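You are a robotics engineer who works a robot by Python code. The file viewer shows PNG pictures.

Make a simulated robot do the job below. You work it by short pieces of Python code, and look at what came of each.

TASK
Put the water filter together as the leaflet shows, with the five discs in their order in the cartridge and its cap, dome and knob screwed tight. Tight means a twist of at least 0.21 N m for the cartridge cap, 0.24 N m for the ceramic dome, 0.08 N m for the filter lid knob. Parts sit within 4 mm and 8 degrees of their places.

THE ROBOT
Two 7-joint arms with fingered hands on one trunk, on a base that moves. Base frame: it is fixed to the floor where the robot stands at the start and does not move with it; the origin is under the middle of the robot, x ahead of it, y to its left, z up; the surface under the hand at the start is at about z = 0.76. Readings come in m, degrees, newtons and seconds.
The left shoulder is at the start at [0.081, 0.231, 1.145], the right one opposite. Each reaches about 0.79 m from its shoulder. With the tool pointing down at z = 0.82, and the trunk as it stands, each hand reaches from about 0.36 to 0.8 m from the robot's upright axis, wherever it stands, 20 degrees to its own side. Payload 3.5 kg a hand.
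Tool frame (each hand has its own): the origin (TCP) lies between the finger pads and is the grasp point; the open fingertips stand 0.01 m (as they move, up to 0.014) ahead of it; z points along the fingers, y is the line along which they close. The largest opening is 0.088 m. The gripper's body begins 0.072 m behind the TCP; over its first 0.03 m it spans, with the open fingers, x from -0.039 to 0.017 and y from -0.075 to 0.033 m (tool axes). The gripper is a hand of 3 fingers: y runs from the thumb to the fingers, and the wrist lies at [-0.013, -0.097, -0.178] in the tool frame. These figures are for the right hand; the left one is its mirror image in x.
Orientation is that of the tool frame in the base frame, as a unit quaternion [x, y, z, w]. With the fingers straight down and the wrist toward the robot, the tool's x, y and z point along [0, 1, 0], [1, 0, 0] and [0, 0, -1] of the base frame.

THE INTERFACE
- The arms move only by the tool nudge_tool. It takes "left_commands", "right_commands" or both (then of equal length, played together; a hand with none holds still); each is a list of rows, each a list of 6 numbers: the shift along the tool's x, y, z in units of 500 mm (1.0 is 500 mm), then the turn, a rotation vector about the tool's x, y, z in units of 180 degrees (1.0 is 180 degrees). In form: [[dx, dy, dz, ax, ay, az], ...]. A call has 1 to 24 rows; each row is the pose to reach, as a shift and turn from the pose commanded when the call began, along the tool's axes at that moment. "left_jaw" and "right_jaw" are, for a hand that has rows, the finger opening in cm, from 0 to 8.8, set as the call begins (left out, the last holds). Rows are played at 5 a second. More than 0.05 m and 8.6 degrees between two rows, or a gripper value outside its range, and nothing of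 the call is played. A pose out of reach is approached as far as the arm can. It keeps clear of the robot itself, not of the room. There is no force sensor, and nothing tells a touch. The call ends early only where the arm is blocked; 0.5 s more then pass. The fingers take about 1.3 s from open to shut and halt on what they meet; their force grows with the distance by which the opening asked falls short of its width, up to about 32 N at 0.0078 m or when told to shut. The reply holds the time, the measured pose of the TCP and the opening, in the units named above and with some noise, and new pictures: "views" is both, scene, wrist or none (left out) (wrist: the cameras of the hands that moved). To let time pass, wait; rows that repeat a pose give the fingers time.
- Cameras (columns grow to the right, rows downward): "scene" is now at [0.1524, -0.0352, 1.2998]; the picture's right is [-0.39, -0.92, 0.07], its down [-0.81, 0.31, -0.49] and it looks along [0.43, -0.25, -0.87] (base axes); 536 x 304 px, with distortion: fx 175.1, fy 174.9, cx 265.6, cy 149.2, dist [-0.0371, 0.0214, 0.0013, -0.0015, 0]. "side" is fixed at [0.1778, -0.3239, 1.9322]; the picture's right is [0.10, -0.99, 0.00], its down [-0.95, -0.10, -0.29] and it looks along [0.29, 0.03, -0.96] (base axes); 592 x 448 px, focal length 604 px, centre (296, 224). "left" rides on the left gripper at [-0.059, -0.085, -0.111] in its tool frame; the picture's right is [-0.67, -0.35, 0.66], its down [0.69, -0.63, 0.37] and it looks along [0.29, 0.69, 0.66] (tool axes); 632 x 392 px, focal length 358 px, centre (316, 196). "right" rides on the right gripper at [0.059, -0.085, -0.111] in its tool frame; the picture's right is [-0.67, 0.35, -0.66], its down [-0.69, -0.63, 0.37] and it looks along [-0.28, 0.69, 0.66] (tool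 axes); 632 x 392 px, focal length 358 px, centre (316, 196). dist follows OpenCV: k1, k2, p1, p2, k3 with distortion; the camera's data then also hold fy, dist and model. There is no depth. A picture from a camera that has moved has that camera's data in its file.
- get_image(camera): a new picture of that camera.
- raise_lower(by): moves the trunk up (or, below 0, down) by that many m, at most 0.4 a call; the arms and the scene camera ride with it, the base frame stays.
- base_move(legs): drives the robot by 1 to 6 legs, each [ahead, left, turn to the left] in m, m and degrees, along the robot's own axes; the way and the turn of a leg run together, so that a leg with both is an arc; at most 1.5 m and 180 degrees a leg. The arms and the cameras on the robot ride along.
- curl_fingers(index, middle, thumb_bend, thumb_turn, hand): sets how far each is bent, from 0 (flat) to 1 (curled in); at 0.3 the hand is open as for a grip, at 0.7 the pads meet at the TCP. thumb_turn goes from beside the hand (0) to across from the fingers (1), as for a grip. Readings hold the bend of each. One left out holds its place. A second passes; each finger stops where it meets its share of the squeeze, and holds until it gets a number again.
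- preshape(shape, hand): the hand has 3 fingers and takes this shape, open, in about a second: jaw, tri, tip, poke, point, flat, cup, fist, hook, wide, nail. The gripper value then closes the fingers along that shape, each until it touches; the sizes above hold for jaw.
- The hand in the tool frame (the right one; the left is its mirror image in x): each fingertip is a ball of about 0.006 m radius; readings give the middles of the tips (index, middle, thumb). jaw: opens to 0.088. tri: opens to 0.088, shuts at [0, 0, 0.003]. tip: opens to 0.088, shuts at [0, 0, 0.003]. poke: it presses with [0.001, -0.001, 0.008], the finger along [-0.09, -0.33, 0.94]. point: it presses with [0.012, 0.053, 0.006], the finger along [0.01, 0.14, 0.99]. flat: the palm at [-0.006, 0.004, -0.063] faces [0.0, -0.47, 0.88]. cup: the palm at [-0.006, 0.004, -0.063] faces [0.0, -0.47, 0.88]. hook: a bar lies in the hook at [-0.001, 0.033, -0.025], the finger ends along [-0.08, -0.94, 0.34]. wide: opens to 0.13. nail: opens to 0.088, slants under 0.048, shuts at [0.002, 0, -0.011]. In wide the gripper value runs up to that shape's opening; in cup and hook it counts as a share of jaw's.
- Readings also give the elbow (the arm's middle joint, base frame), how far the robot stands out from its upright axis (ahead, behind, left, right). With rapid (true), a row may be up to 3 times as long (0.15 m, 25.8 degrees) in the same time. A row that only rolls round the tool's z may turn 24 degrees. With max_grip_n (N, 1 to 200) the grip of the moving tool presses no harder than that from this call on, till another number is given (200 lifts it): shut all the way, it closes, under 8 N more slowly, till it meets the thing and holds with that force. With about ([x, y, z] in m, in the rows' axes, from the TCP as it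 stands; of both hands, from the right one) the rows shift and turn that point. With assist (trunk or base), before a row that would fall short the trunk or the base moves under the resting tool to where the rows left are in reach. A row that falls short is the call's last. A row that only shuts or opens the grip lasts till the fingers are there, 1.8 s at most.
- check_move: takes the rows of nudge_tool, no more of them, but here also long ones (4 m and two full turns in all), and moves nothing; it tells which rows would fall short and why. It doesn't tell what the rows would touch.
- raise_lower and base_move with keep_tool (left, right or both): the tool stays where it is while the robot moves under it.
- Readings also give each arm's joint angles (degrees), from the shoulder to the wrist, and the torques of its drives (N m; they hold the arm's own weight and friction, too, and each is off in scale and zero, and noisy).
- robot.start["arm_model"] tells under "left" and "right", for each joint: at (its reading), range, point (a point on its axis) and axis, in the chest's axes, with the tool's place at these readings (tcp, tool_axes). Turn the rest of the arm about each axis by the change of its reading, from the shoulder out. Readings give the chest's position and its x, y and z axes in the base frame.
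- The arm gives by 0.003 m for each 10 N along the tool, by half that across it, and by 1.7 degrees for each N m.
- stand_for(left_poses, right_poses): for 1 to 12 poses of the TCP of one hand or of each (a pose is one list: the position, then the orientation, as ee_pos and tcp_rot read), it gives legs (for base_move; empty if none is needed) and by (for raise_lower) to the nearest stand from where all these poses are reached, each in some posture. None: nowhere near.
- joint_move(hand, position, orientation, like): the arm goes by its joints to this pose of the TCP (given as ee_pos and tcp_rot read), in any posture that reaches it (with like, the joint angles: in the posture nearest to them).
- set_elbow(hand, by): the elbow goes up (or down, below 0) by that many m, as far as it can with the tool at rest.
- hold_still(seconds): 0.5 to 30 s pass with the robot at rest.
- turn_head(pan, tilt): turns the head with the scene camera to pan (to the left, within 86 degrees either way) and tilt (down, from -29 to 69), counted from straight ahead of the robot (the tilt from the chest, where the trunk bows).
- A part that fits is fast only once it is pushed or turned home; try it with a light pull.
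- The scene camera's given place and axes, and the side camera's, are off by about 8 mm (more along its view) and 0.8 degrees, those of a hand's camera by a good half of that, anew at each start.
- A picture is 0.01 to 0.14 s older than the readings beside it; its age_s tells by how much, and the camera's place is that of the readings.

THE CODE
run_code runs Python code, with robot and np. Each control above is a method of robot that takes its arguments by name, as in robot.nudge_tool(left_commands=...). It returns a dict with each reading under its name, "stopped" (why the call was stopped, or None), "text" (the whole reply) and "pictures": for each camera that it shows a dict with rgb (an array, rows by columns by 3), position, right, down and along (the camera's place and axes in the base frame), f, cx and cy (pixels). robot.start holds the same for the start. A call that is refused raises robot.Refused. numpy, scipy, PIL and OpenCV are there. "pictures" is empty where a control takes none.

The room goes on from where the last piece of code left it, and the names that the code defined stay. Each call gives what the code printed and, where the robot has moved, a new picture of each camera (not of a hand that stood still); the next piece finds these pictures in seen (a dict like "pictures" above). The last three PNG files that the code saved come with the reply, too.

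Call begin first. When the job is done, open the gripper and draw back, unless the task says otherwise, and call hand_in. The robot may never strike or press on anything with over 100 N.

Request:
begin()

```text
The code runs in /workdir/runs/start0.
time_s: 0.0
left_ee_pos: [0.4633, -0.0538, 1.1317]
left_tcp_rot: [0.707, 0.707, 0.0, 0.0]
left_grip_width: 0.0879
left_shape: jaw
left_bend: [0.3, 0.3, 0.3, 0.97]
left_fingertips: [[-0.005, 0.0487, 0.0016], [0.009, 0.0493, 0.0025], [-0.0003, -0.0498, 0.0011]]
left_joint angles: [132.3, 37.5, -82.7, 98.9, 119.4, -102.0, 122.5]
left_joint torques: [10.93, 1.87, 5.26, -3.31, -0.18, -0.2, 0.26]
left_elbow: [0.3269, 0.2476, 1.3182]
right_ee_pos: [0.3364, -0.4489, 1.0006]
right_tcp_rot: [0.707, 0.707, -0.001, 0.0]
right_grip_width: 0.0875
right_shape: jaw
right_bend: [0.3, 0.3, 0.3, 0.97]
right_fingertips: [[0.0058, 0.0485, 0.0023], [-0.0095, 0.0502, 0.0029], [-0.0008, -0.0495, 0.0007]]
right_joint angles: [-51.0, 78.5, 68.3, 130.8, 106.1, -73.5, 42.5]
right_joint torques: [-0.1, 4.58, 5.12, -1.2, 0.0, 0.34, 0.1]
right_elbow: [-0.0368, -0.5312, 1.1404]
trunk travel left (down, up): [-0.2, 0.255]
robot x, y, heading: [-0.0008, -0.0004, 0.1]
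stands out: [0.528, 0.23, 0.309, 0.593]
chest position: [0.0231, -0.0008, 1.1217]
chest axes: [[0.9849, 0.0003, -0.173], [0.0, 1.0, 0.0018], [0.173, -0.0017, 0.9849]]
head pan, tilt: [-23.6, 51.2]
at 0 s; pictures: scene, right, left, side
```

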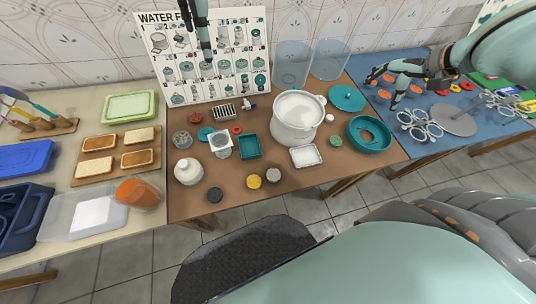

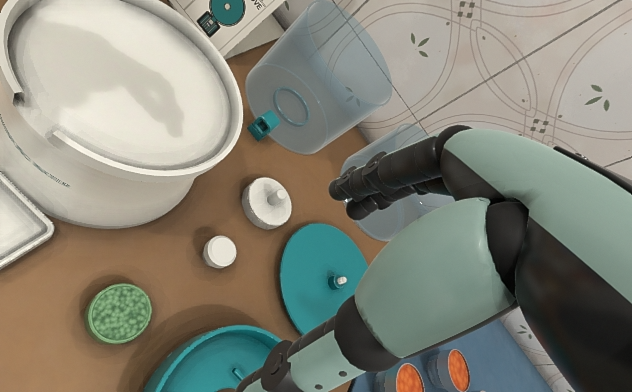

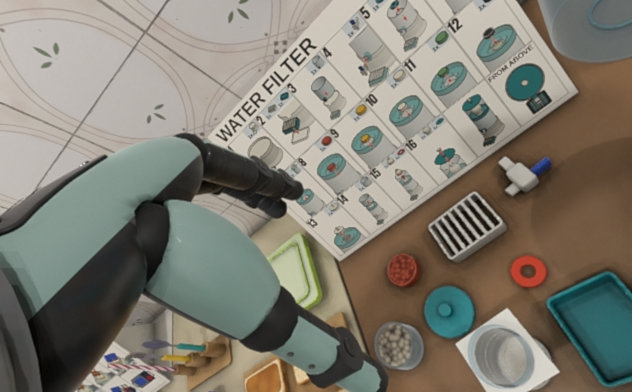

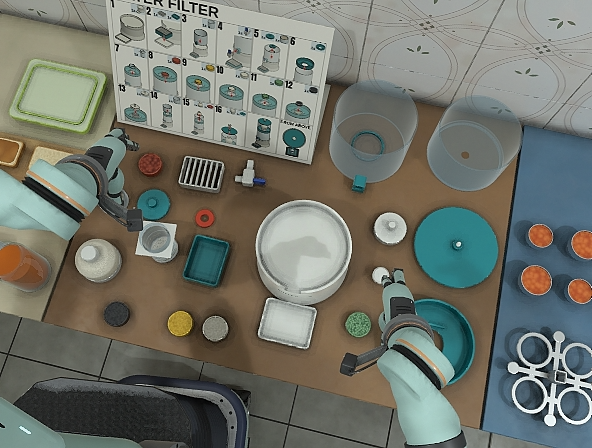

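```python
import numpy as np, cv2, json
from PIL import Image
print(robot.start.keys())
print(robot.start['text'])
print(robot.start['arm_model'])
for k,v in robot.start['pictures'].items():
    print(k,{a:(b if a!='rgb' else b.shape) for a,b in v.items()})
def save(name,img,scale=1,box=None):
    if box is not None:
        x0,y0,x1,y1=box; img=img[y0:y1,x0:x1]
    if scale!=1: img=cv2.resize(img,None,fx=scale,fy=scale,interpolation=cv2.INTER_CUBIC)
    Image.fromarray(img).save(name)
P=robot.start['pictures']
save('a.png',P['side']['rgb'],2.5)
save('b.png',P['left']['rgb'],2.5)
save('c.png',P['side']['rgb'],5,(90,0,350,170))
```

```text
dict_keys(['stopped', 'text', 'time_s', 'left_ee_pos', 'left_tcp_rot', 'left_grip_width', 'left_shape', 'left_bend', 'left_fingertips', 'left_joint angles', 'left_joint torques', 'left_elbow', 'right_ee_pos', 'right_tcp_rot', 'right_grip_width', 'right_shape', 'right_bend', 'right_fingertips', 'right_joint angles', 'right_joint torques', 'right_elbow', 'trunk travel left (down, up)', 'robot x, y, heading', 'stands out', 'chest position', 'chest axes', 'head pan, tilt', 'pictures', 'arm_model'])
time_s: 0.0
left_ee_pos: [0.4633, -0.0538, 1.1317]
left_tcp_rot: [0.707, 0.707, 0.0, 0.0]
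left_grip_width: 0.0879
left_shape: jaw
left_bend: [0.3, 0.3, 0.3, 0.97]
left_fingertips: [[-0.005, 0.0487, 0.0016], [0.009, 0.0493, 0.0025], [-0.0003, -0.0498, 0.0011]]
left_joint angles: [132.3, 37.5, -82.7, 98.9, 119.4, -102.0, 122.5]
left_joint torques: [10.93, 1.87, 5.26, -3.31, -0.18, -0.2, 0.26]
left_elbow: [0.3269, 0.2476, 1.3182]
right_ee_pos: [0.3364, -0.4489, 1.0006]
right_tcp_rot: [0.707, 0.707, -0.001, 0.0]
right_grip_width: 0.0875
right_shape: jaw
right_bend: [0.3, 0.3, 0.3, 0.97]
right_fingertips: [[0.0058, 0.0485, 0.0023], [-0.0095, 0.0502, 0.0029], [-0.0008, -0.0495, 0.0007]]
right_joint angles: [-51.0, 78.5, 68.3, 130.8, 106.1, -73.5, 42.5]
right_joint torques: [-0.1, 4.58, 5.12, -1.2, 0.0, 0.34, 0.1]
right_elbow: [-0.0368, -0.5312, 1.1404]
trunk travel left (down, up): [-0.2, 0.255]
robot x, y, heading: [-0.0008, -0.0004, 0.1]
stands out: [0.528, 0.23, 0.309, 0.593]
chest position: [0.0231, -0.0008, 1.1217]
chest axes: [[0.9849, 0.0003, -0.173], [0.0, 1.0, 0.0018], [0.173, -0.0017, 0.9849]]
head pan, tilt: [-23.6, 51.2]
{'left': {'at': [132.34, 37.48, -82.73, 98.92, 119.45, -101.96, 122.49], 'range': [[-66.0, 170.0], [-23.0, 147.0], [-147.0, 147.0], [2.0, 144.0], [-164.0, 164.0], [-164.0, 164.0], [-172.0, 172.0]], 'point': [[0.0374, 0.175, 0.0006], [0.052, 0.2326, 0.0323], [0.1145, 0.2457, 0.0962], [0.2652, 0.248, 0.2464], [0.2911, 0.1566, 0.2602], [0.3027, -0.0369, 0.2461], [0.3429, -0.037, 0.2086]], 'axis': [[0.0004, -0.9559, -0.2939], [-0.6752, -0.217, 0.705], [-0.6917, -0.1456, -0.7073], [0.7022, 0.0931, -0.7059], [-0.0593, 0.9956, 0.0723], [-0.8636, 0.465, -0.1947], [-0.7317, 0.0021, 0.6817]], 'slides': [False, False, False, False, False, False, False], 'tcp': [0.429, -0.0501, 0.0879], 'tool_axes': [[0.0005, 1.0, -0.0026], [0.9847, 0.0, 0.1741], [0.1741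, -0.0026, -0.9847]]}, 'right': {'at': [-51.03, 78.51, 68.35, 130.79, 106.11, -73.47, 42.54], 'range': [[-66.0, 170.0], [-23.0, 147.0], [-147.0, 147.0], [2.0, 144.0], [-164.0, 164.0], [-164.0, 164.0], [-172.0, 172.0]], 'point': [[0.0373, -0.171, 0.0012], [0.0218, -0.2362, 0.0083], [-0.012, -0.32, 0.0058], [-0.0657, -0.5258, 0.0099], [0.0247, -0.5223, 0.0418], [0.1995, -0.4574, 0.097], [0.2397, -0.4576, 0.0595]], 'axis': [[-0.0009, -0.9548, 0.2972], [-0.6304, 0.2312, 0.741], [-0.3734, -0.9273, -0.0283], [-0.3348, 0.1063, 0.9363], [0.8989, 0.3339, 0.2836], [0.7651, -0.6377, 0.0893], [0.7315, -0.0021, -0.6818]], 'slides': [False, False, False, False, False, False, False], 'tcp': [0.3258, -0.4452, -0.0613], 'tool_axes': [[0.0, 1.0, -0.0031], [0.9848, 0.0005, 0.1739], [0.1739, -0.0031, -0.9848]]}}
scene {'position': array([ 0.1524, -0.0352,  1.2998]), 'right': array([-0.3936, -0.9168,  0.0675]), 'down': array([-0.8122,  0.3124, -0.4928]), 'along': array([ 0.4307, -0.2488, -0.8675]), 'f': 175.1, 'cx': 265.6, 'cy': 149.2, 'fy': 174.9, 'dist': array([-0.0371,  0.0214,  0.0013, -0.0015,  0.    ]), 'model': 'radial', 'age_s': 0.023, 'rgb': (304, 536, 3)}
right {'position': array([ 0.2505, -0.3902,  1.1124]), 'right': array([ 0.3497, -0.6694,  0.6555]), 'down': array([-0.6294, -0.6861, -0.365 ]), 'along': array([ 0.694 , -0.2849, -0.6612]), 'f': 358.5, 'cx': 316.0, 'cy': 196.0, 'age_s': 0.031, 'rgb': (392, 632, 3)}
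left {'position': array([ 0.3798, -0.1126,  1.2428]), 'right': array([-0.3501, -0.6693, -0.6554]), 'down': array([-0.6295,  0.6863, -0.3645]), 'along': array([ 0.6937,  0.2849, -0.6616]), 'f': 358.5, 'cx': 316.0, 'cy': 196.0, 'age_s': 0.033, 'rgb': (392, 632, 3)}
side {'position': array([ 0.1778, -0.3239,  1.9322]), 'right': array([ 0.1035, -0.9946,  0.    ]), 'down': array([-0.9518, -0.099 , -0.2904]), 'along': array([ 0.2889,  0.0301, -0.9569]), 'f': 603.9, 'cx': 296.0, 'cy': 224.0, 'age_s': 0.092, 'rgb': (448, 592, 3)}
at 0 s; pictures: a.png, b.png, c.png
```

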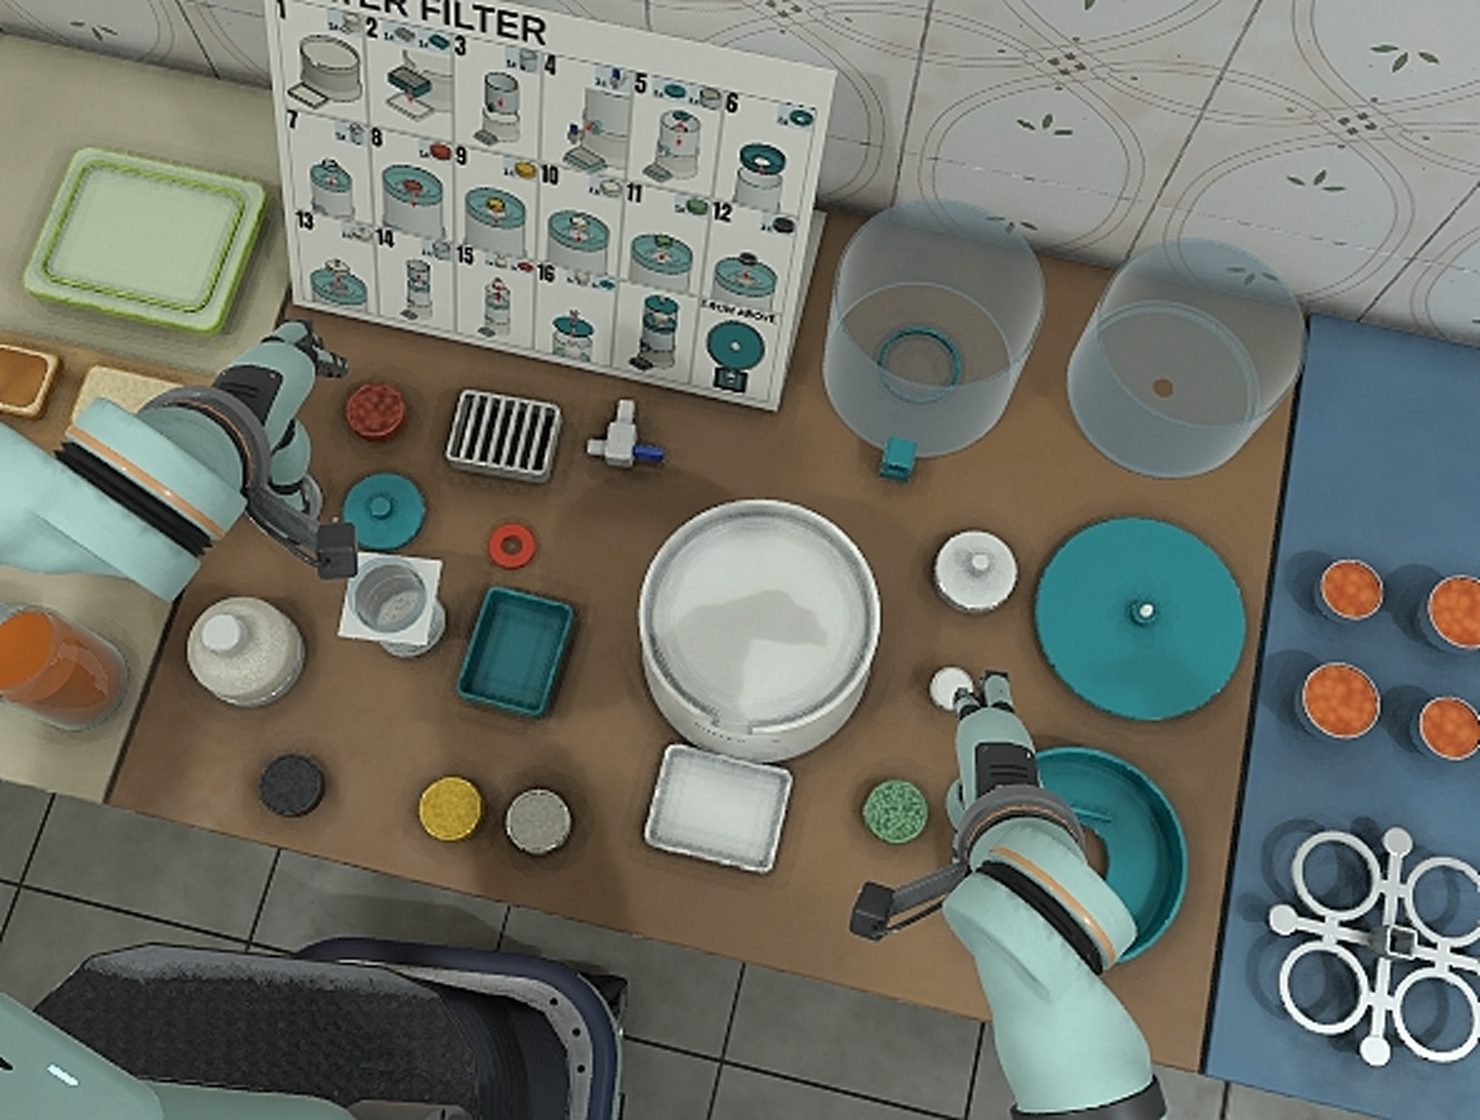

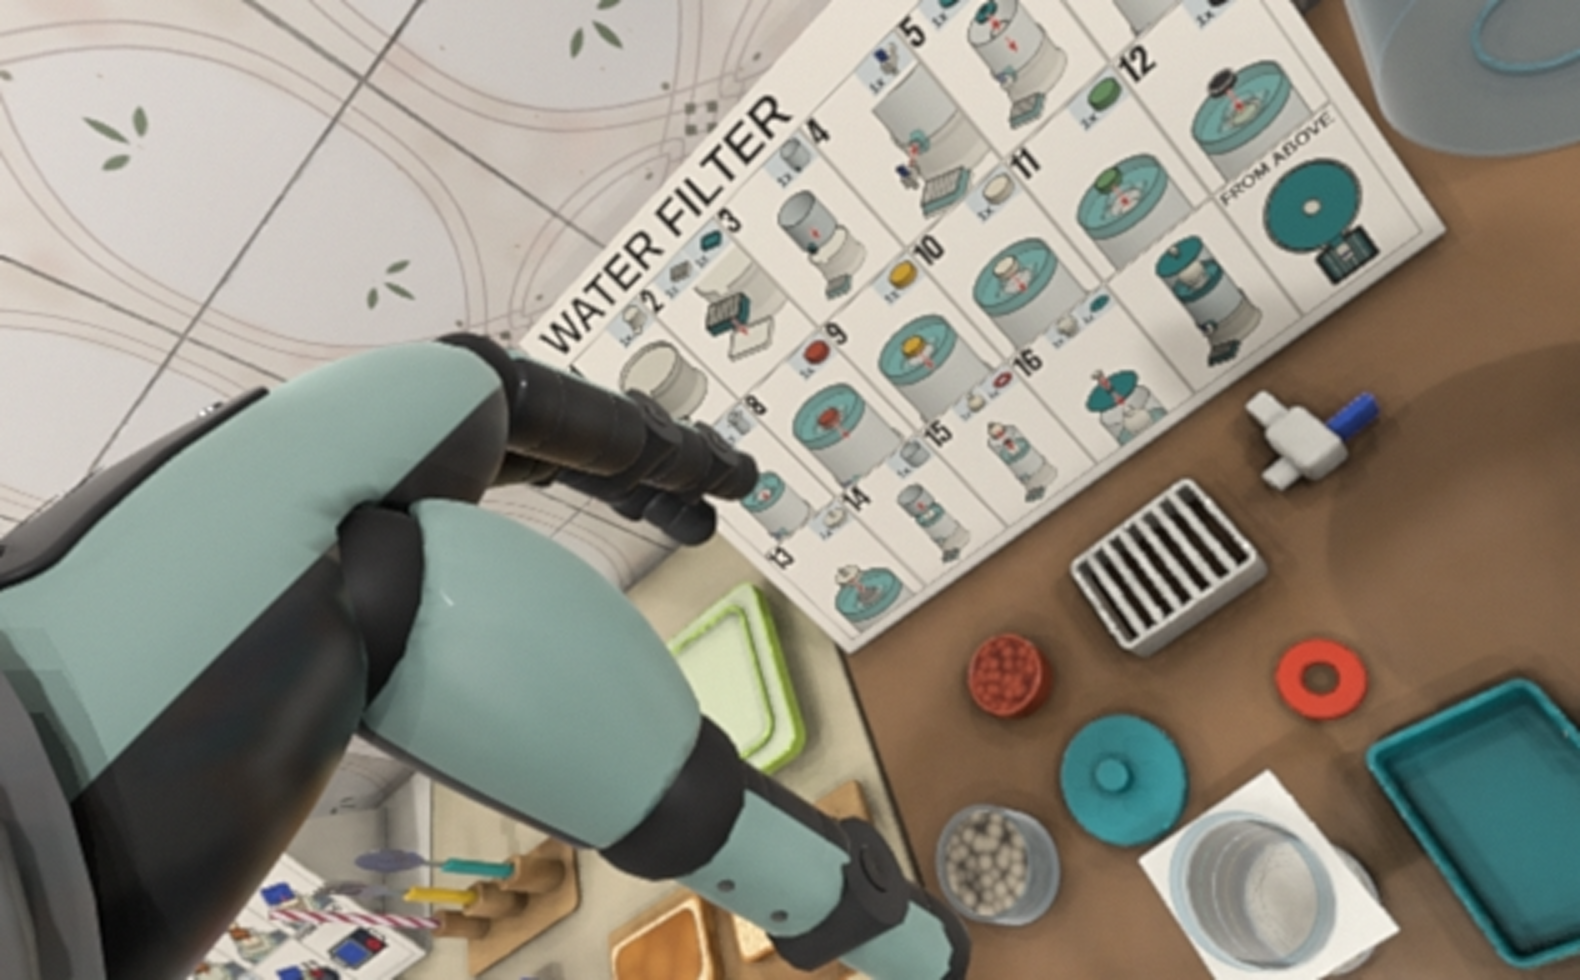

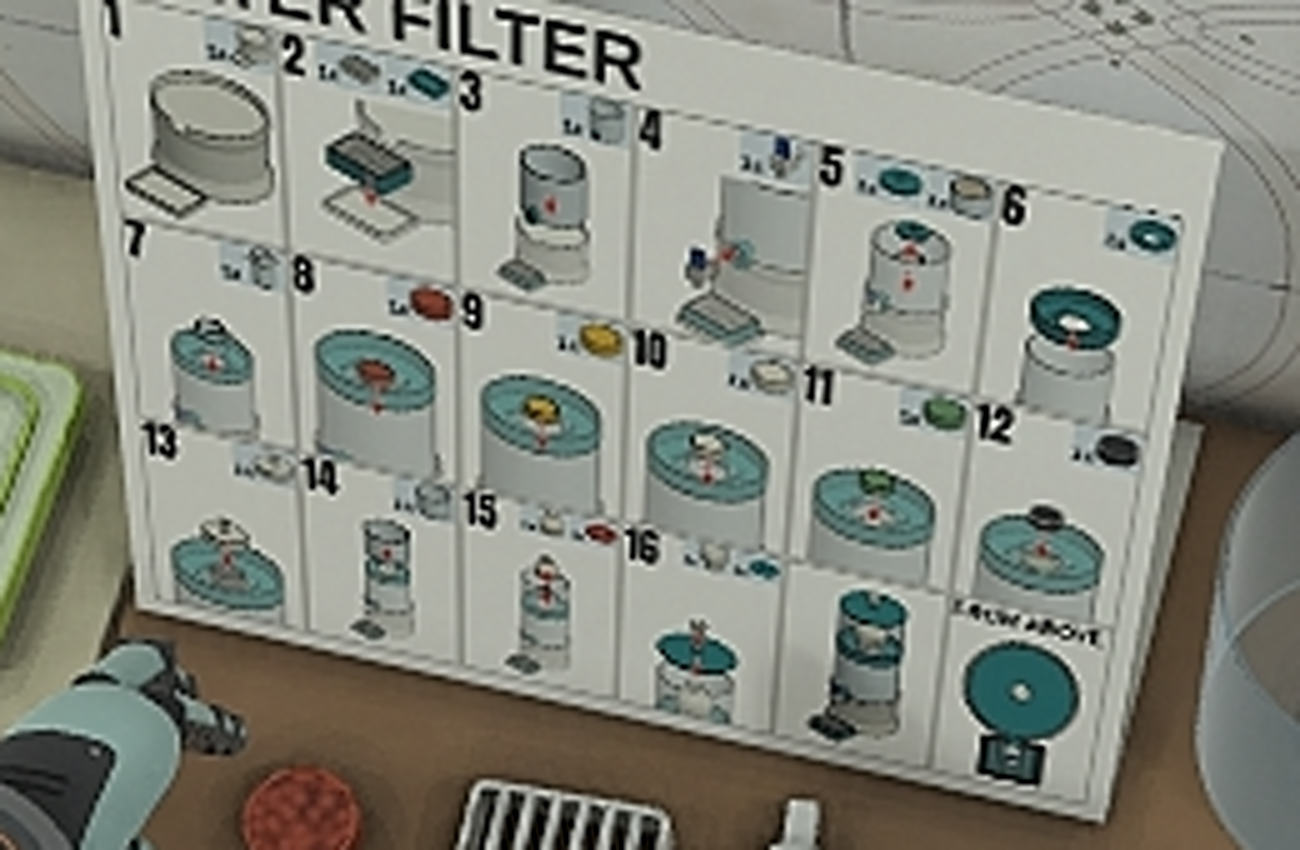

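```python
from scipy.spatial.transform import Rotation as Rot, Slerp
np.set_printoptions(precision=4,suppress=True,linewidth=160)
S={'r':robot.start}
def upd(r):
    if 'left_ee_pos' in r: S['r']=r
    return r
def pose(h):
    r=S['r']; return np.array(r[h+'_ee_pos'],float), Rot.from_quat(r[h+'_tcp_rot'])
def ray(c,u,v):
    x=(u-c['cx'])/c['f']; y=(v-c['cy'])/c.get('fy',c['f'])
    if 'dist' in c:
        K=np.array([[c['f'],0,c['cx']],[0,c['fy'],c['cy']],[0,0,1.]])
        x,y=cv2.undistortPoints(np.array([[[u,v]]],float),K,np.array(c['dist'],float))[0,0]
    d=x*np.array(c['right'])+y*np.array(c['down'])+np.array(c['along'])
    return np.array(c['position'],float), d/np.linalg.norm(d)
def onz(c,u,v,z):
    o,d=ray(c,u,v); return o+d*(z-o[2])/d[2]
def proj(c,p):
    p=np.atleast_2d(np.array(p,float))-c['position']
    q=np.stack([p@c['right'],p@c['down'],p@c['along']],1)
    if 'dist' in c:
        K=np.array([[c['f'],0,c['cx']],[0,c['fy'],c['cy']],[0,0,1.]])
        return cv2.projectPoints(q,np.zeros(3),np.zeros(3),K,np.array(c['dist'],float))[0][:,0].squeeze()
    return np.stack([c['cx']+c['f']*q[:,0]/q[:,2],c['cy']+c['f']*q[:,1]/q[:,2]],1).squeeze()
def tri(*obs):
    A=np.zeros((3,3));b=np.zeros(3);R=[]
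    for c,u,v in obs:
        o,d=ray(c,u,v);M=np.eye(3)-np.outer(d,d);A+=M;b+=M@o;R.append((o,M))
    p=np.linalg.solve(A,b)
    return p,[round(float(np.linalg.norm(M@(p-o))),4) for o,M in R]
L=P['left'];SD=P['side'];RT=P['right'];SC=P['scene']
print('leaf BR',tri((SD,778/2.5,410/2.5),(L,1445/2.5,230/2.5),(SC,270,91)))
print('leaf BL',tri((SD,293/2.5,303/2.5),(L,851/2.5,652/2.5),(SC,167,109)))
print('leaf TR',tri((SD,836/2.5,72/2.5),(SC,265,6)))
print('washer',tri((SD,512/2.5,546/2.5),(L,1321/2.5,679/2.5),(SC,236.5,130)))
print('knob',tri((SD,951/2.5,688/2.5),(RT,221,251),(SC,329.5,117)))
print('green',tri((SD,896/2.5,811/2.5),(RT,119,312),(SC,336,140)))
print('lidtop',tri((SD,1146/2.5,610/2.5),(RT,343,281),(SC,349,94)))
```

```text
leaf BR (array([ 0.6556, -0.3022,  0.7859]), [0.0034, 0.0108, 0.008])
leaf BL (array([0.7078, 0.1018, 0.7842]), [0.0059, 0.0021, 0.0074])
leaf TR (array([ 0.8021, -0.3282,  1.0347]), [0.004, 0.004])
washer (array([ 0.515 , -0.1076,  0.7955]), [0.0012, 0.0095, 0.0086])
knob (array([ 0.4349, -0.4619,  0.8001]), [0.0027, 0.0074, 0.007])
green (array([ 0.3378, -0.4255,  0.8015]), [0.0016, 0.0064, 0.0069])
lidtop (array([ 0.5084, -0.6066,  0.8078]), [0.0029, 0.0077, 0.0061])
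at 0 s; pictures: none, as the robot has not moved
```

```python
CMD={h:pose(h) for h in ('left','right')}
def sync(h=None):
    for k in ([h] if h else ['left','right']): CMD[k]=pose(k)
def mkrows(p0,R0,poses):
    rows=[]
    for p,R in poses:
        rows.append(list(R0.inv().apply(np.array(p)-p0)/0.5)+list((R0.inv()*R).as_rotvec()/np.pi))
    return [[float(x) for x in r] for r in rows]
def interp(p0,R0,p1,R1,step=0.035,ang=7.0,n=None):
    p1=np.array(p1,float)
    rv=(R0.inv()*R1).as_rotvec()
    if n is None: n=max(1,int(np.ceil(max(np.linalg.norm(p1-p0)/step,np.degrees(np.linalg.norm(rv))/ang)-1e-9)))
    return [(p0+(p1-p0)*i/n,R0*Rot.from_rotvec(rv*i/n)) for i in range(1,n+1)]
def play(h,poses,jaw=None,views=None,quiet=False,**kw):
    r=None
    for i in range(0,len(poses),24):
        ch=poses[i:i+24]; p0,R0=CMD[h]
        a={h+'_commands':mkrows(p0,R0,ch)}
        if jaw is not None and i==0: a[h+'_jaw']=jaw
        if views and i+24>=len(poses): a['views']=views
        a.update(kw)
        r=upd(robot.nudge_tool(**a))
        CMD[h]=ch[-1]
        if r['stopped']:
            print('STOPPED',r['stopped']); sync(h); return r
    return r
def err(h):
    p,R=pose(h);pc,Rc=CMD[h]
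    return (p-pc)*1000, np.degrees((R*Rc.inv()).as_rotvec())
def st(h):
    p,R=pose(h);e=err(h);r=S['r']
    print(h,'p',p,'err mm',e[0].round(1),'deg',e[1].round(1),'w',r[h+'_grip_width'],'t',r['time_s'])
def goto(h,p=None,R=None,step=0.035,ang=7.0,jaw=None,views=None,quiet=False,**kw):
    p0,R0=CMD[h]
    if p is None:p=p0
    if R is None:R=R0
    r=play(h,interp(p0,R0,p,R,step,ang),jaw,views,**kw)
    if not quiet: st(h)
    return r
def rel(h,d,**kw): return goto(h,CMD[h][0]+np.array(d,float),**kw)
def chk(h,poses,full=False):
    p0,R0=CMD[h]
    r=robot.check_move(**{h+'_commands':mkrows(p0,R0,poses)})
    print(r['text']); return r
RDOWN=Rot.from_matrix(np.array([[0,1,0],[1,0,0],[0,0,-1]]).T)
def Rz(a): return Rot.from_euler('z',a,degrees=True)
def Rx(a): return Rot.from_euler('x',a,degrees=True)
def Ry(a): return Rot.from_euler('y',a,degrees=True)
def down(yaw=0,pitch=0,roll=0):
    # pitch>0: fingers tilt forward (along +y tool heading)
    return Rz(yaw)*Ry(-pitch)*Rx(roll)*RDOWN
def camtool(h,pic,r):
    p=np.array(r[h+'_ee_pos']);R=Rot.from_quat(r[h+'_tcp_rot'])
    return R.inv().apply(pic['position']-p), R.inv().as_matrix()@np.stack([pic['right'],pic['down'],pic['along']],1)
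CT={h:camtool(h,P[h],robot.start) for h in ('left','right')}
print(CT)
def campose(h,p,R):
    t,M=CT[h];M2=R.as_matrix()@M
    return dict(position=p+R.apply(t),right=M2[:,0],down=M2[:,1],along=M2[:,2],f=358.5,cx=316.,cy=196.)
r=robot.get_image(camera='left');print(r.keys(),r['text'])
c=campose('left',np.array([0.55,0.0,1.0]),down(-10,15))
print(c, proj(c,[[0.6556,-0.3022,0.7859],[0.7078,0.1018,0.7842],[0.8021,-0.3282,1.0347],[0.85,0.08,1.03]]))
```

```text
{'left': (array([-0.0588, -0.0835, -0.1111]), array([[-0.6693,  0.6863,  0.2849],
       [-0.3501, -0.6295,  0.6937],
       [ 0.6554,  0.3645,  0.6616]])), 'right': (array([ 0.0585, -0.0861, -0.1118]), array([[-0.6703, -0.6856, -0.284 ],
       [ 0.3488, -0.6289,  0.6949],
       [-0.655 ,  0.3669,  0.6606]]))}
dict_keys(['stopped', 'text', 'taken', 'pictures']) taken
{'position': array([ 0.432 , -0.0389,  1.0857]), 'right': array([-0.2822, -0.6299, -0.7237]), 'down': array([-0.3867,  0.7651, -0.515 ]), 'along': array([ 0.878 ,  0.1345, -0.4595]), 'f': 358.5, 'cx': 316.0, 'cy': 196.0} [[ 699.7989   35.7447]
 [ 362.4253  336.2171]
 [ 448.878  -195.7953]
 [ 182.1525  159.1661]]
at 0 s; pictures: none, as the robot has not moved
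```

```python
BL=np.array([0.7078,0.1018,0.7842]);BR=np.array([0.6556,-0.3022,0.7859]);TR=np.array([0.8021,-0.3282,1.0347])
eu=(BR-BL);ev=TR-BR
nl=np.cross(eu,ev);nl/=np.linalg.norm(nl);print(nl,np.linalg.norm(eu),np.linalg.norm(ev),eu@ev)
def lookpose(h,T,R,uv,depth):
    t,M=CT[h]
    v=np.array([(uv[0]-316)/358.5,(uv[1]-196)/358.5,1])*depth
    return np.array(T)-R.apply(t+M@v)
def handpts(h,p,R):
    s=1 if h=='right' else -1
    pts=np.array([[0,0.056,0.009],[0,-0.057,0.009],[0,0.062,-0.04],[0.059*s,-0.085,-0.111],[0,-0.097,-0.178],[0,0.033,-0.1]])
    return p+R.apply(pts)
for a,b in [(0.25,0.7),(0.5,0.7),(0.8,0.7),(0.25,0.25),(0.5,0.25),(0.8,0.25)]:
    T=BL+a*eu+b*ev
    R=down(-15,20)
    p=lookpose('left',T,R,(440,170),0.22)
    print(a,b,p,((handpts('left',p,R)-BL)@nl).min())
    chk('left',[(p,R)])
```

```text
[-0.8511  0.1121  0.5129] 0.4073619152547278 0.2898959985925987 0.0032796599999999894
0.25 0.7 [0.7387 0.0583 1.0146] 0.045064040592806304
every row is in reach
left fingertips at the last pose, as now bent (base frame): [[0.782, 0.042, 1.031], [0.787, 0.055, 1.03], [0.694, 0.071, 0.998]]
0.5 0.7 [ 0.7257 -0.0427  1.015 ] 0.04506404059280626
every row is in reach
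left fingertips at the last pose, as now bent (base frame): [[0.769, -0.059, 1.031], [0.774, -0.046, 1.031], [0.68, -0.03, 0.998]]
0.8 0.7 [ 0.71   -0.1639  1.0155] 0.04506404059280625
left hand would fall short: row 1 (row 1: the arm is stretched; short by 0.008 m and 1.0 degrees; the last pose is in reach with the trunk moved by -0.05 m; with assist the robot looks for a place from which the rows are in reach)
left fingertips at the last pose, as now bent (base frame): [[0.754, -0.18, 1.032], [0.759, -0.167, 1.031], [0.665, -0.151, 0.999]]
0.25 0.25 [0.6728 0.07   0.9026] 0.045064040592806304
every row is in reach
left fingertips at the last pose, as now bent (base frame): [[0.716, 0.054, 0.919], [0.721, 0.067, 0.918], [0.628, 0.083, 0.886]]
0.5 0.25 [ 0.6597 -0.031   0.9031] 0.04506404059280635
every row is in reach
left fingertips at the last pose, as now bent (base frame): [[0.703, -0.047, 0.919], [0.708, -0.034, 0.919], [0.614, -0.018, 0.887]]
0.8 0.25 [ 0.6441 -0.1522  0.9036] 0.04506404059280635
every row is in reach
left fingertips at the last pose, as now bent (base frame): [[0.688, -0.168, 0.92], [0.693, -0.155, 0.919], [0.599, -0.139, 0.887]]
at 0 s; pictures: scene, side
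```

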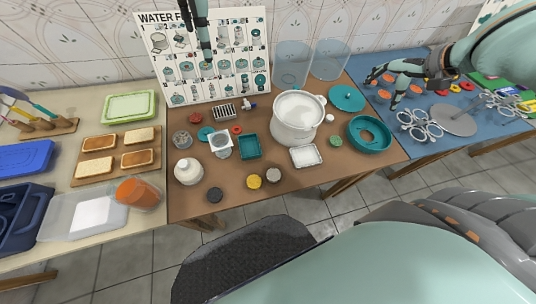

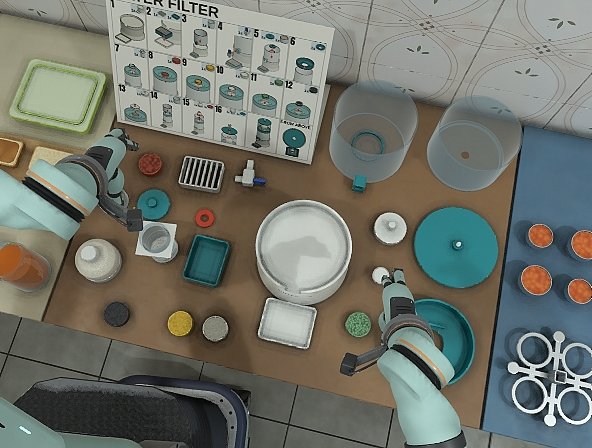

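```python
DB=[]
def snap(cam,tag=''):
    pic=robot.get_image(camera=cam)['pictures'][cam]
    pic=dict(pic);pic['cam']=cam;pic['tag']=tag
    if cam in CMD: pic['cmd']=CMD[cam]; pic['meas']=pose(cam)
    pic['id']=len(DB);DB.append(pic);return pic
def rect(c,O,U,V,ur,vr,res):
    # plane picture: columns along U, rows along -V
    us=np.arange(ur[0],ur[1],res);vs=np.arange(vr[1],vr[0],-res)
    uu,vv=np.meshgrid(us,vs)
    pts=np.array(O)+uu.reshape(-1,1)*np.array(U)+vv.reshape(-1,1)*np.array(V)
    q=proj(c,pts).reshape(len(vs),len(us),2).astype(np.float32)
    return cv2.remap(c['rgb'],q[...,0],q[...,1],cv2.INTER_CUBIC)
U=eu/np.linalg.norm(eu);V=np.cross(nl,U)
R=down(-15,20)
T=BL+0.2*eu+0.7*ev
p=lookpose('left',T,R,(440,170),0.235)
goto('left',[0.55,0.05,1.12],R)
goto('left',p,R)
c=snap('left','leaf')
save('a.png',c['rgb'],2)
save('b.png',rect(c,BL,U,V,(-0.02,0.24),(0.08,0.3),0.0002))
```

```text
left p [0.5512 0.0506 1.1195] err mm [ 1.2  0.6 -0.5] deg [ 0.  -0.  -0.3] w 0.0878 t 1.3
left p [0.7297 0.0815 1.0244] err mm [ 1.1 -0.4  0.9] deg [ 0.  -0.1 -0.2] w 0.0878 t 3.6
at 4 s; pictures: scene, left, side, a.png, b.png
```

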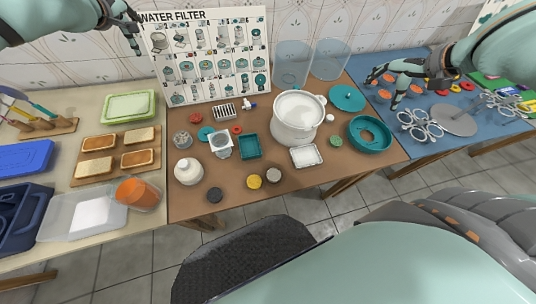

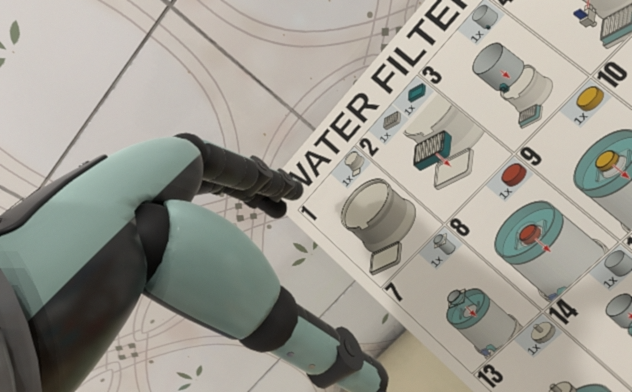

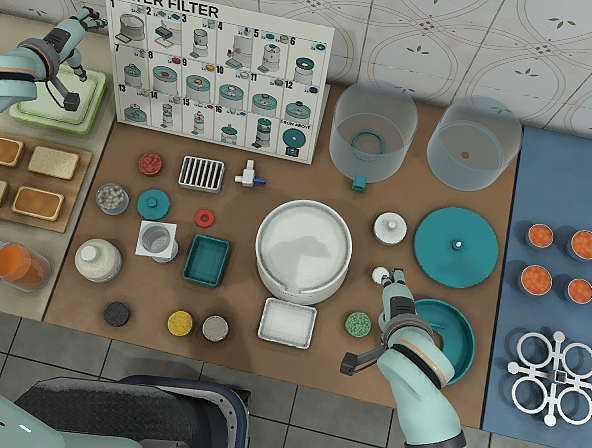

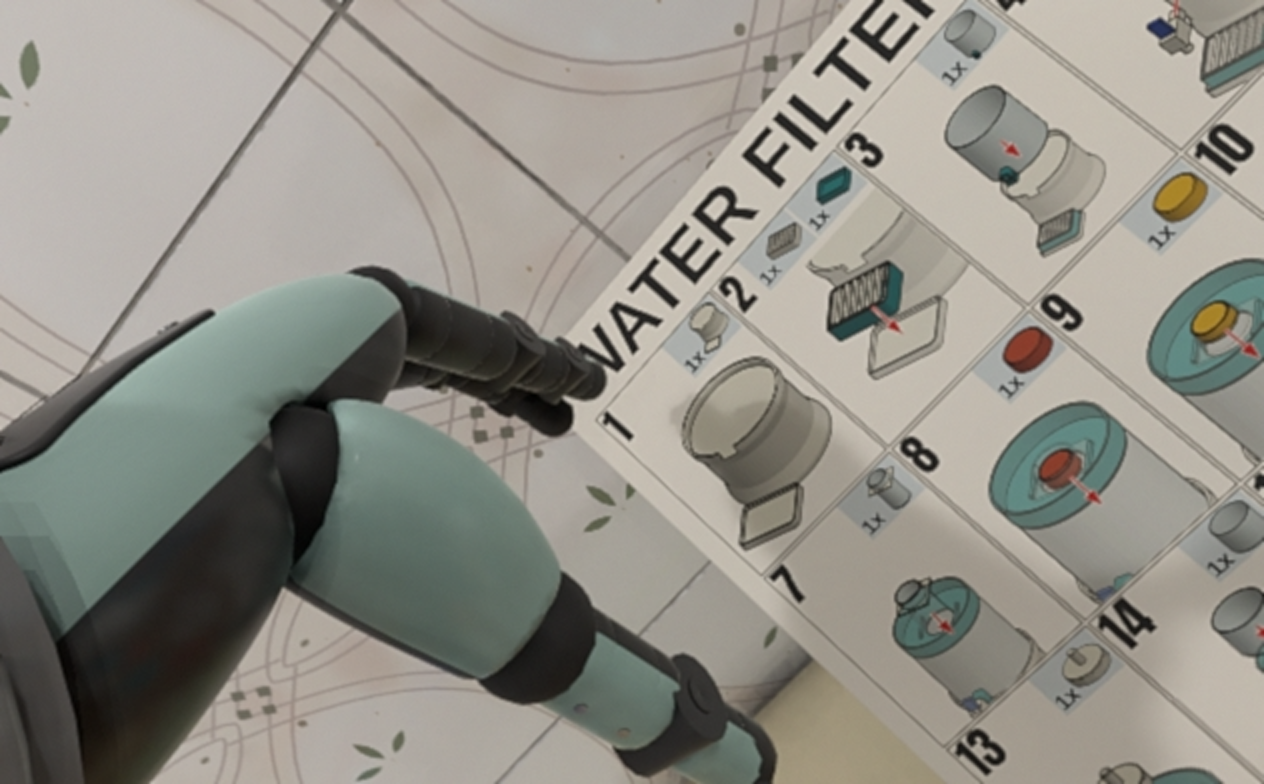

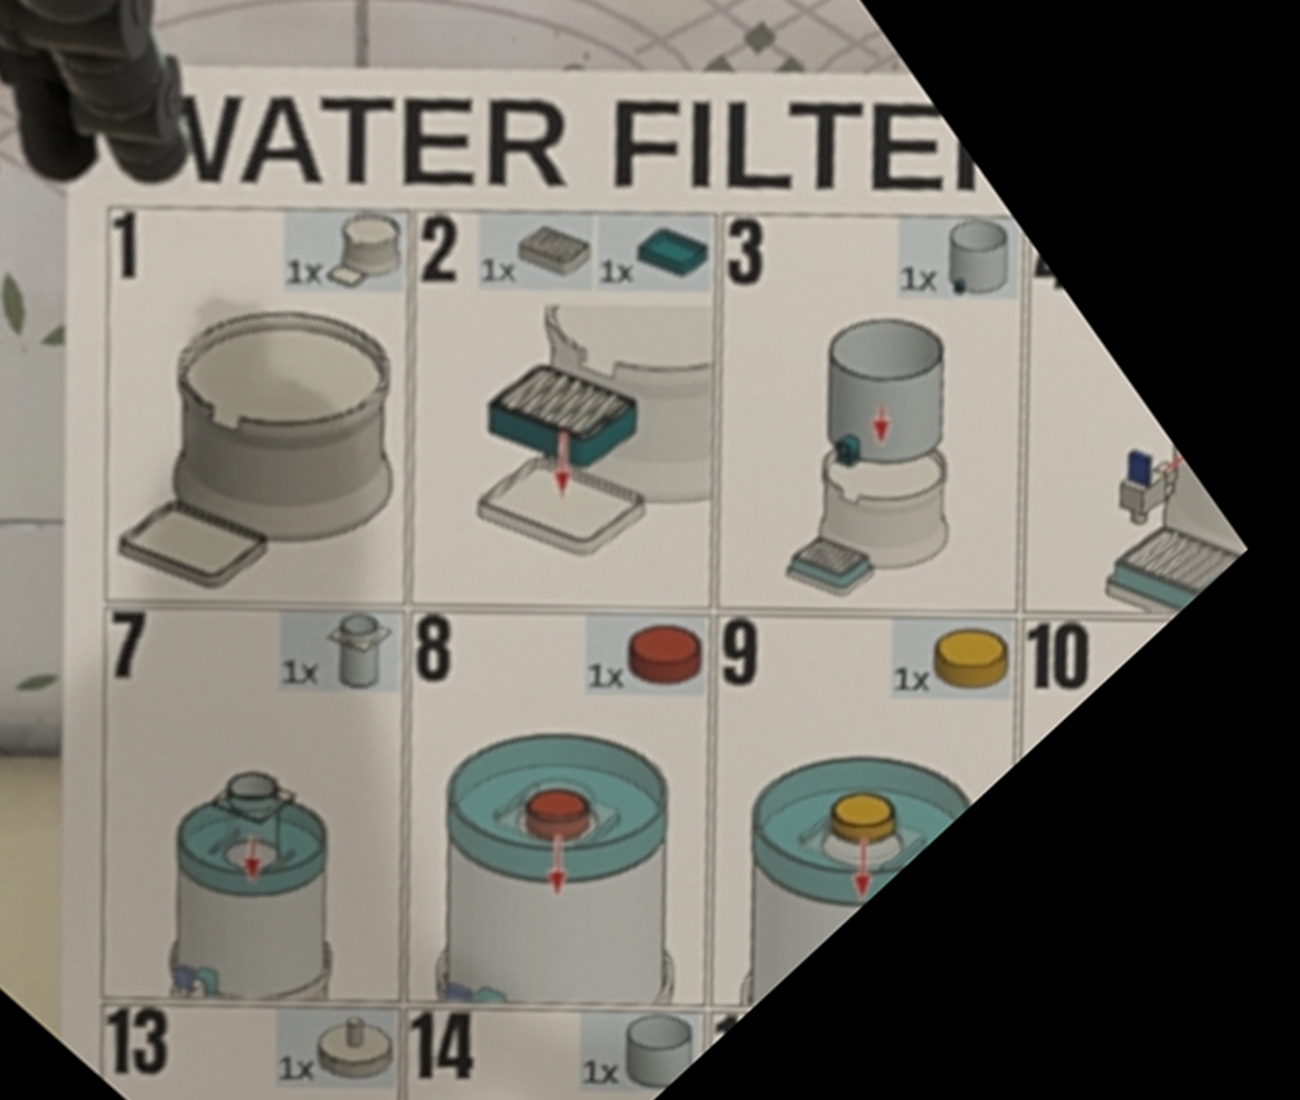

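```python
R=down(-15,20)
out=[]
for a,b,ur,vr in [(0.58,0.68,(0.15,0.35),(0.1,0.27)),(0.76,0.64,(0.24,0.42),(0.08,0.27))]:
    T=BL+a*eu+b*ev
    p=lookpose('left',T,R,(440,170),0.225)
    goto('left',p,R)
    c=snap('left','leaf')
    out.append(rect(c,BL,U,V,ur,vr,0.00017))
save('a.png',out[0]);save('b.png',out[1])
```

```text
left p [ 0.7134 -0.0749  1.0116] err mm [-0.9 -1.6 -1.6] deg [0.1 0.  0.1] w 0.0878 t 5.2
left p [ 0.6968 -0.1452  1.0051] err mm [-2.3 -0.2  1.6] deg [ 0.1  0.  -0.1] w 0.0878 t 6.8
at 7 s; pictures: scene, left, side, a.png, b.png
```

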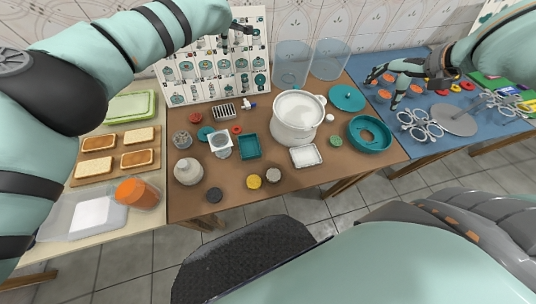

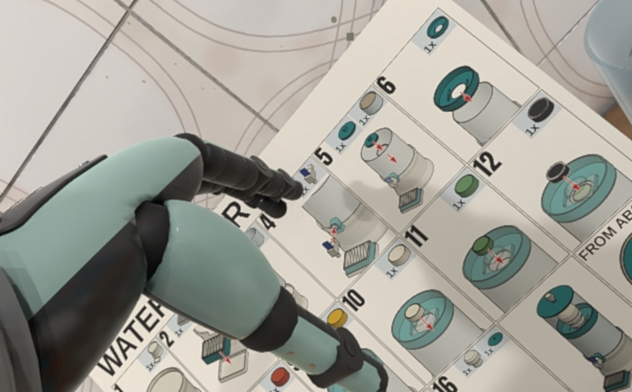

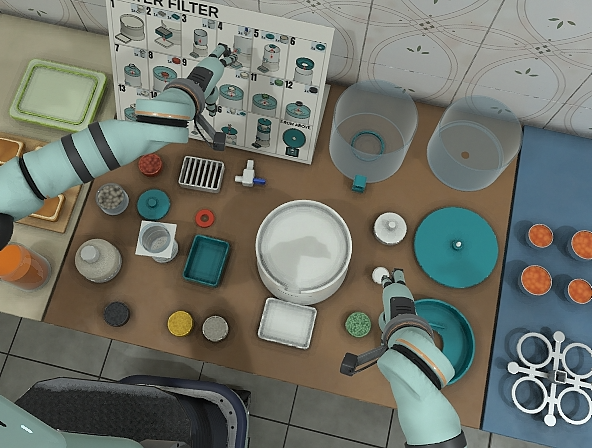

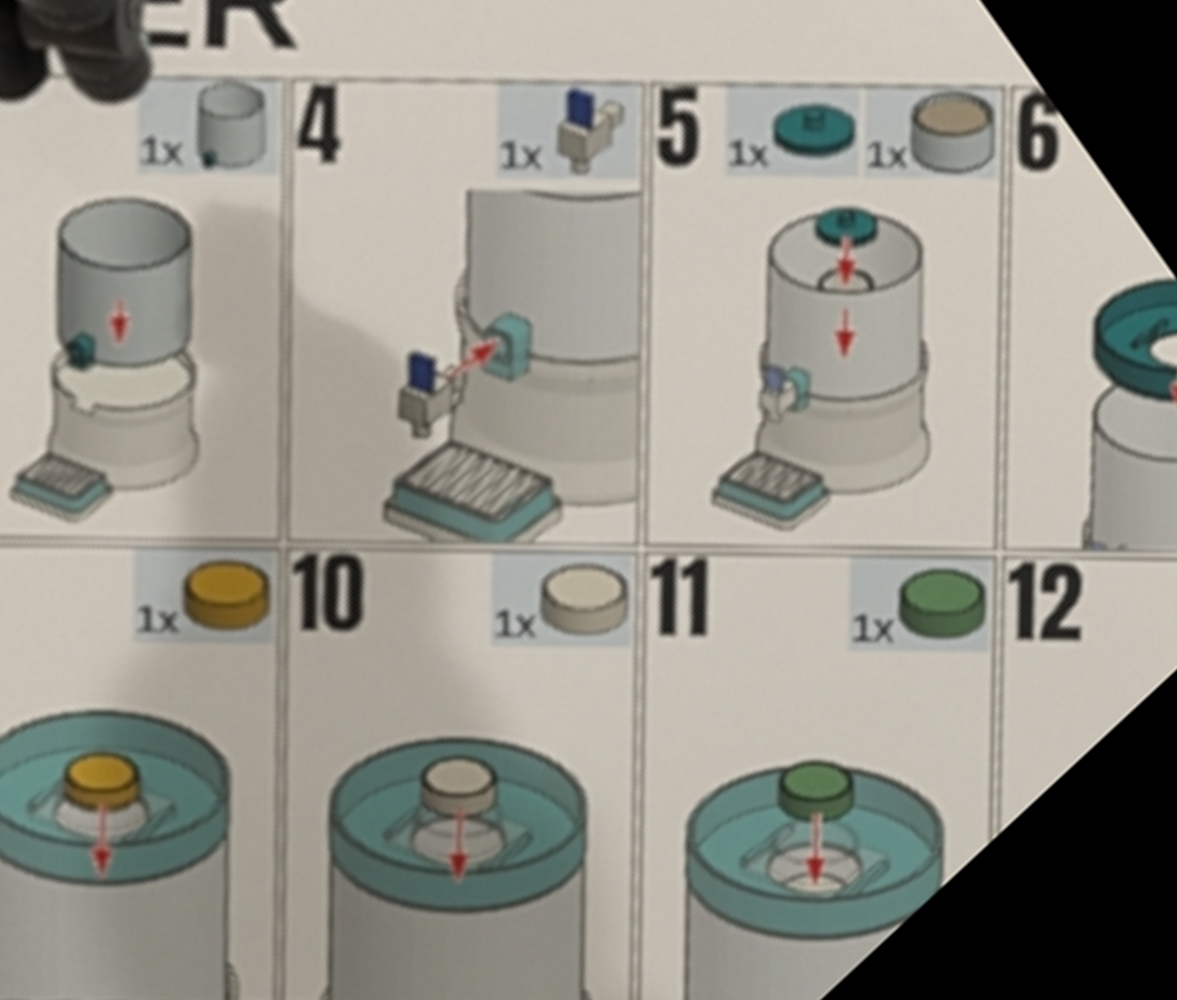

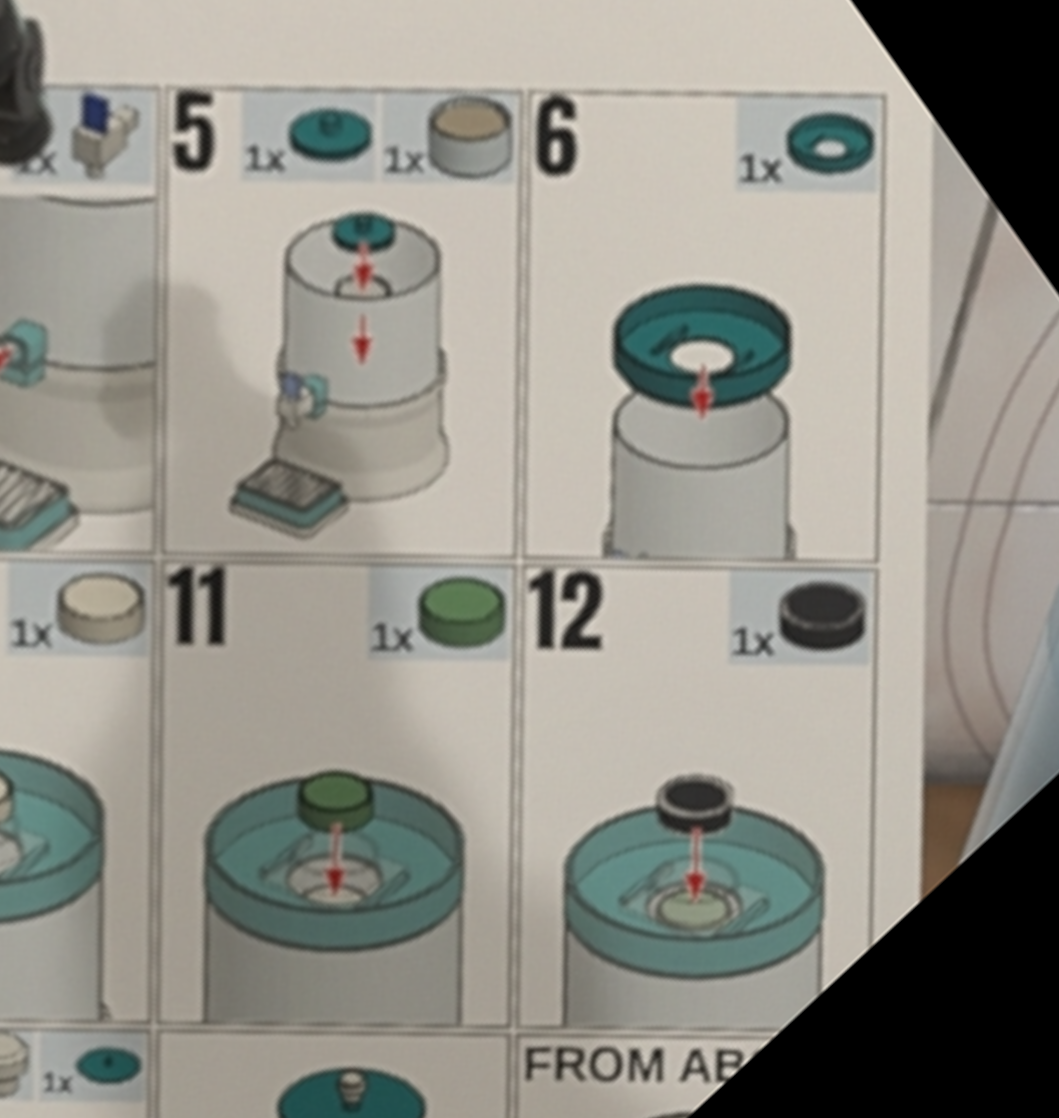

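```python
R=down(-15,20)
out=[]
for a,b,ur,vr in [(0.76,0.25,(0.24,0.42),(-0.01,0.12)),(0.45,0.25,(0.11,0.29),(-0.01,0.12)),(0.17,0.25,(-0.01,0.17),(-0.01,0.12))]:
    T=BL+a*eu+b*ev
    p=lookpose('left',T,R,(440,140),0.215)
    print(p,((handpts('left',p,R)-BL)@nl).min())
    goto('left',p,R)
    c=snap('left','leaf')
    out.append(rect(c,BL,U,V,ur,vr,0.00013))
save('a.png',out[0]);save('b.png',out[1]);save('c.png',out[2])
```

```text
[ 0.6455 -0.123   0.8905] 0.04041996024709286
left p [ 0.643  -0.1232  0.892 ] err mm [-2.5 -0.2  1.5] deg [-0.  -0.2 -0.1] w 0.0878 t 8.1
[0.6617 0.0022 0.8899] 0.04041996024709276
left p [0.661  0.0024 0.891 ] err mm [-0.7  0.2  1.1] deg [-0.1 -0.1 -0.1] w 0.0878 t 9.3
[0.6763 0.1154 0.8895] 0.04041996024709284
left p [0.6755 0.117  0.8905] err mm [-0.8  1.6  1. ] deg [ 0.1  0.  -0.1] w 0.0878 t 10.7
at 11 s; pictures: scene, left, side, a.png, b.png, c.png
```

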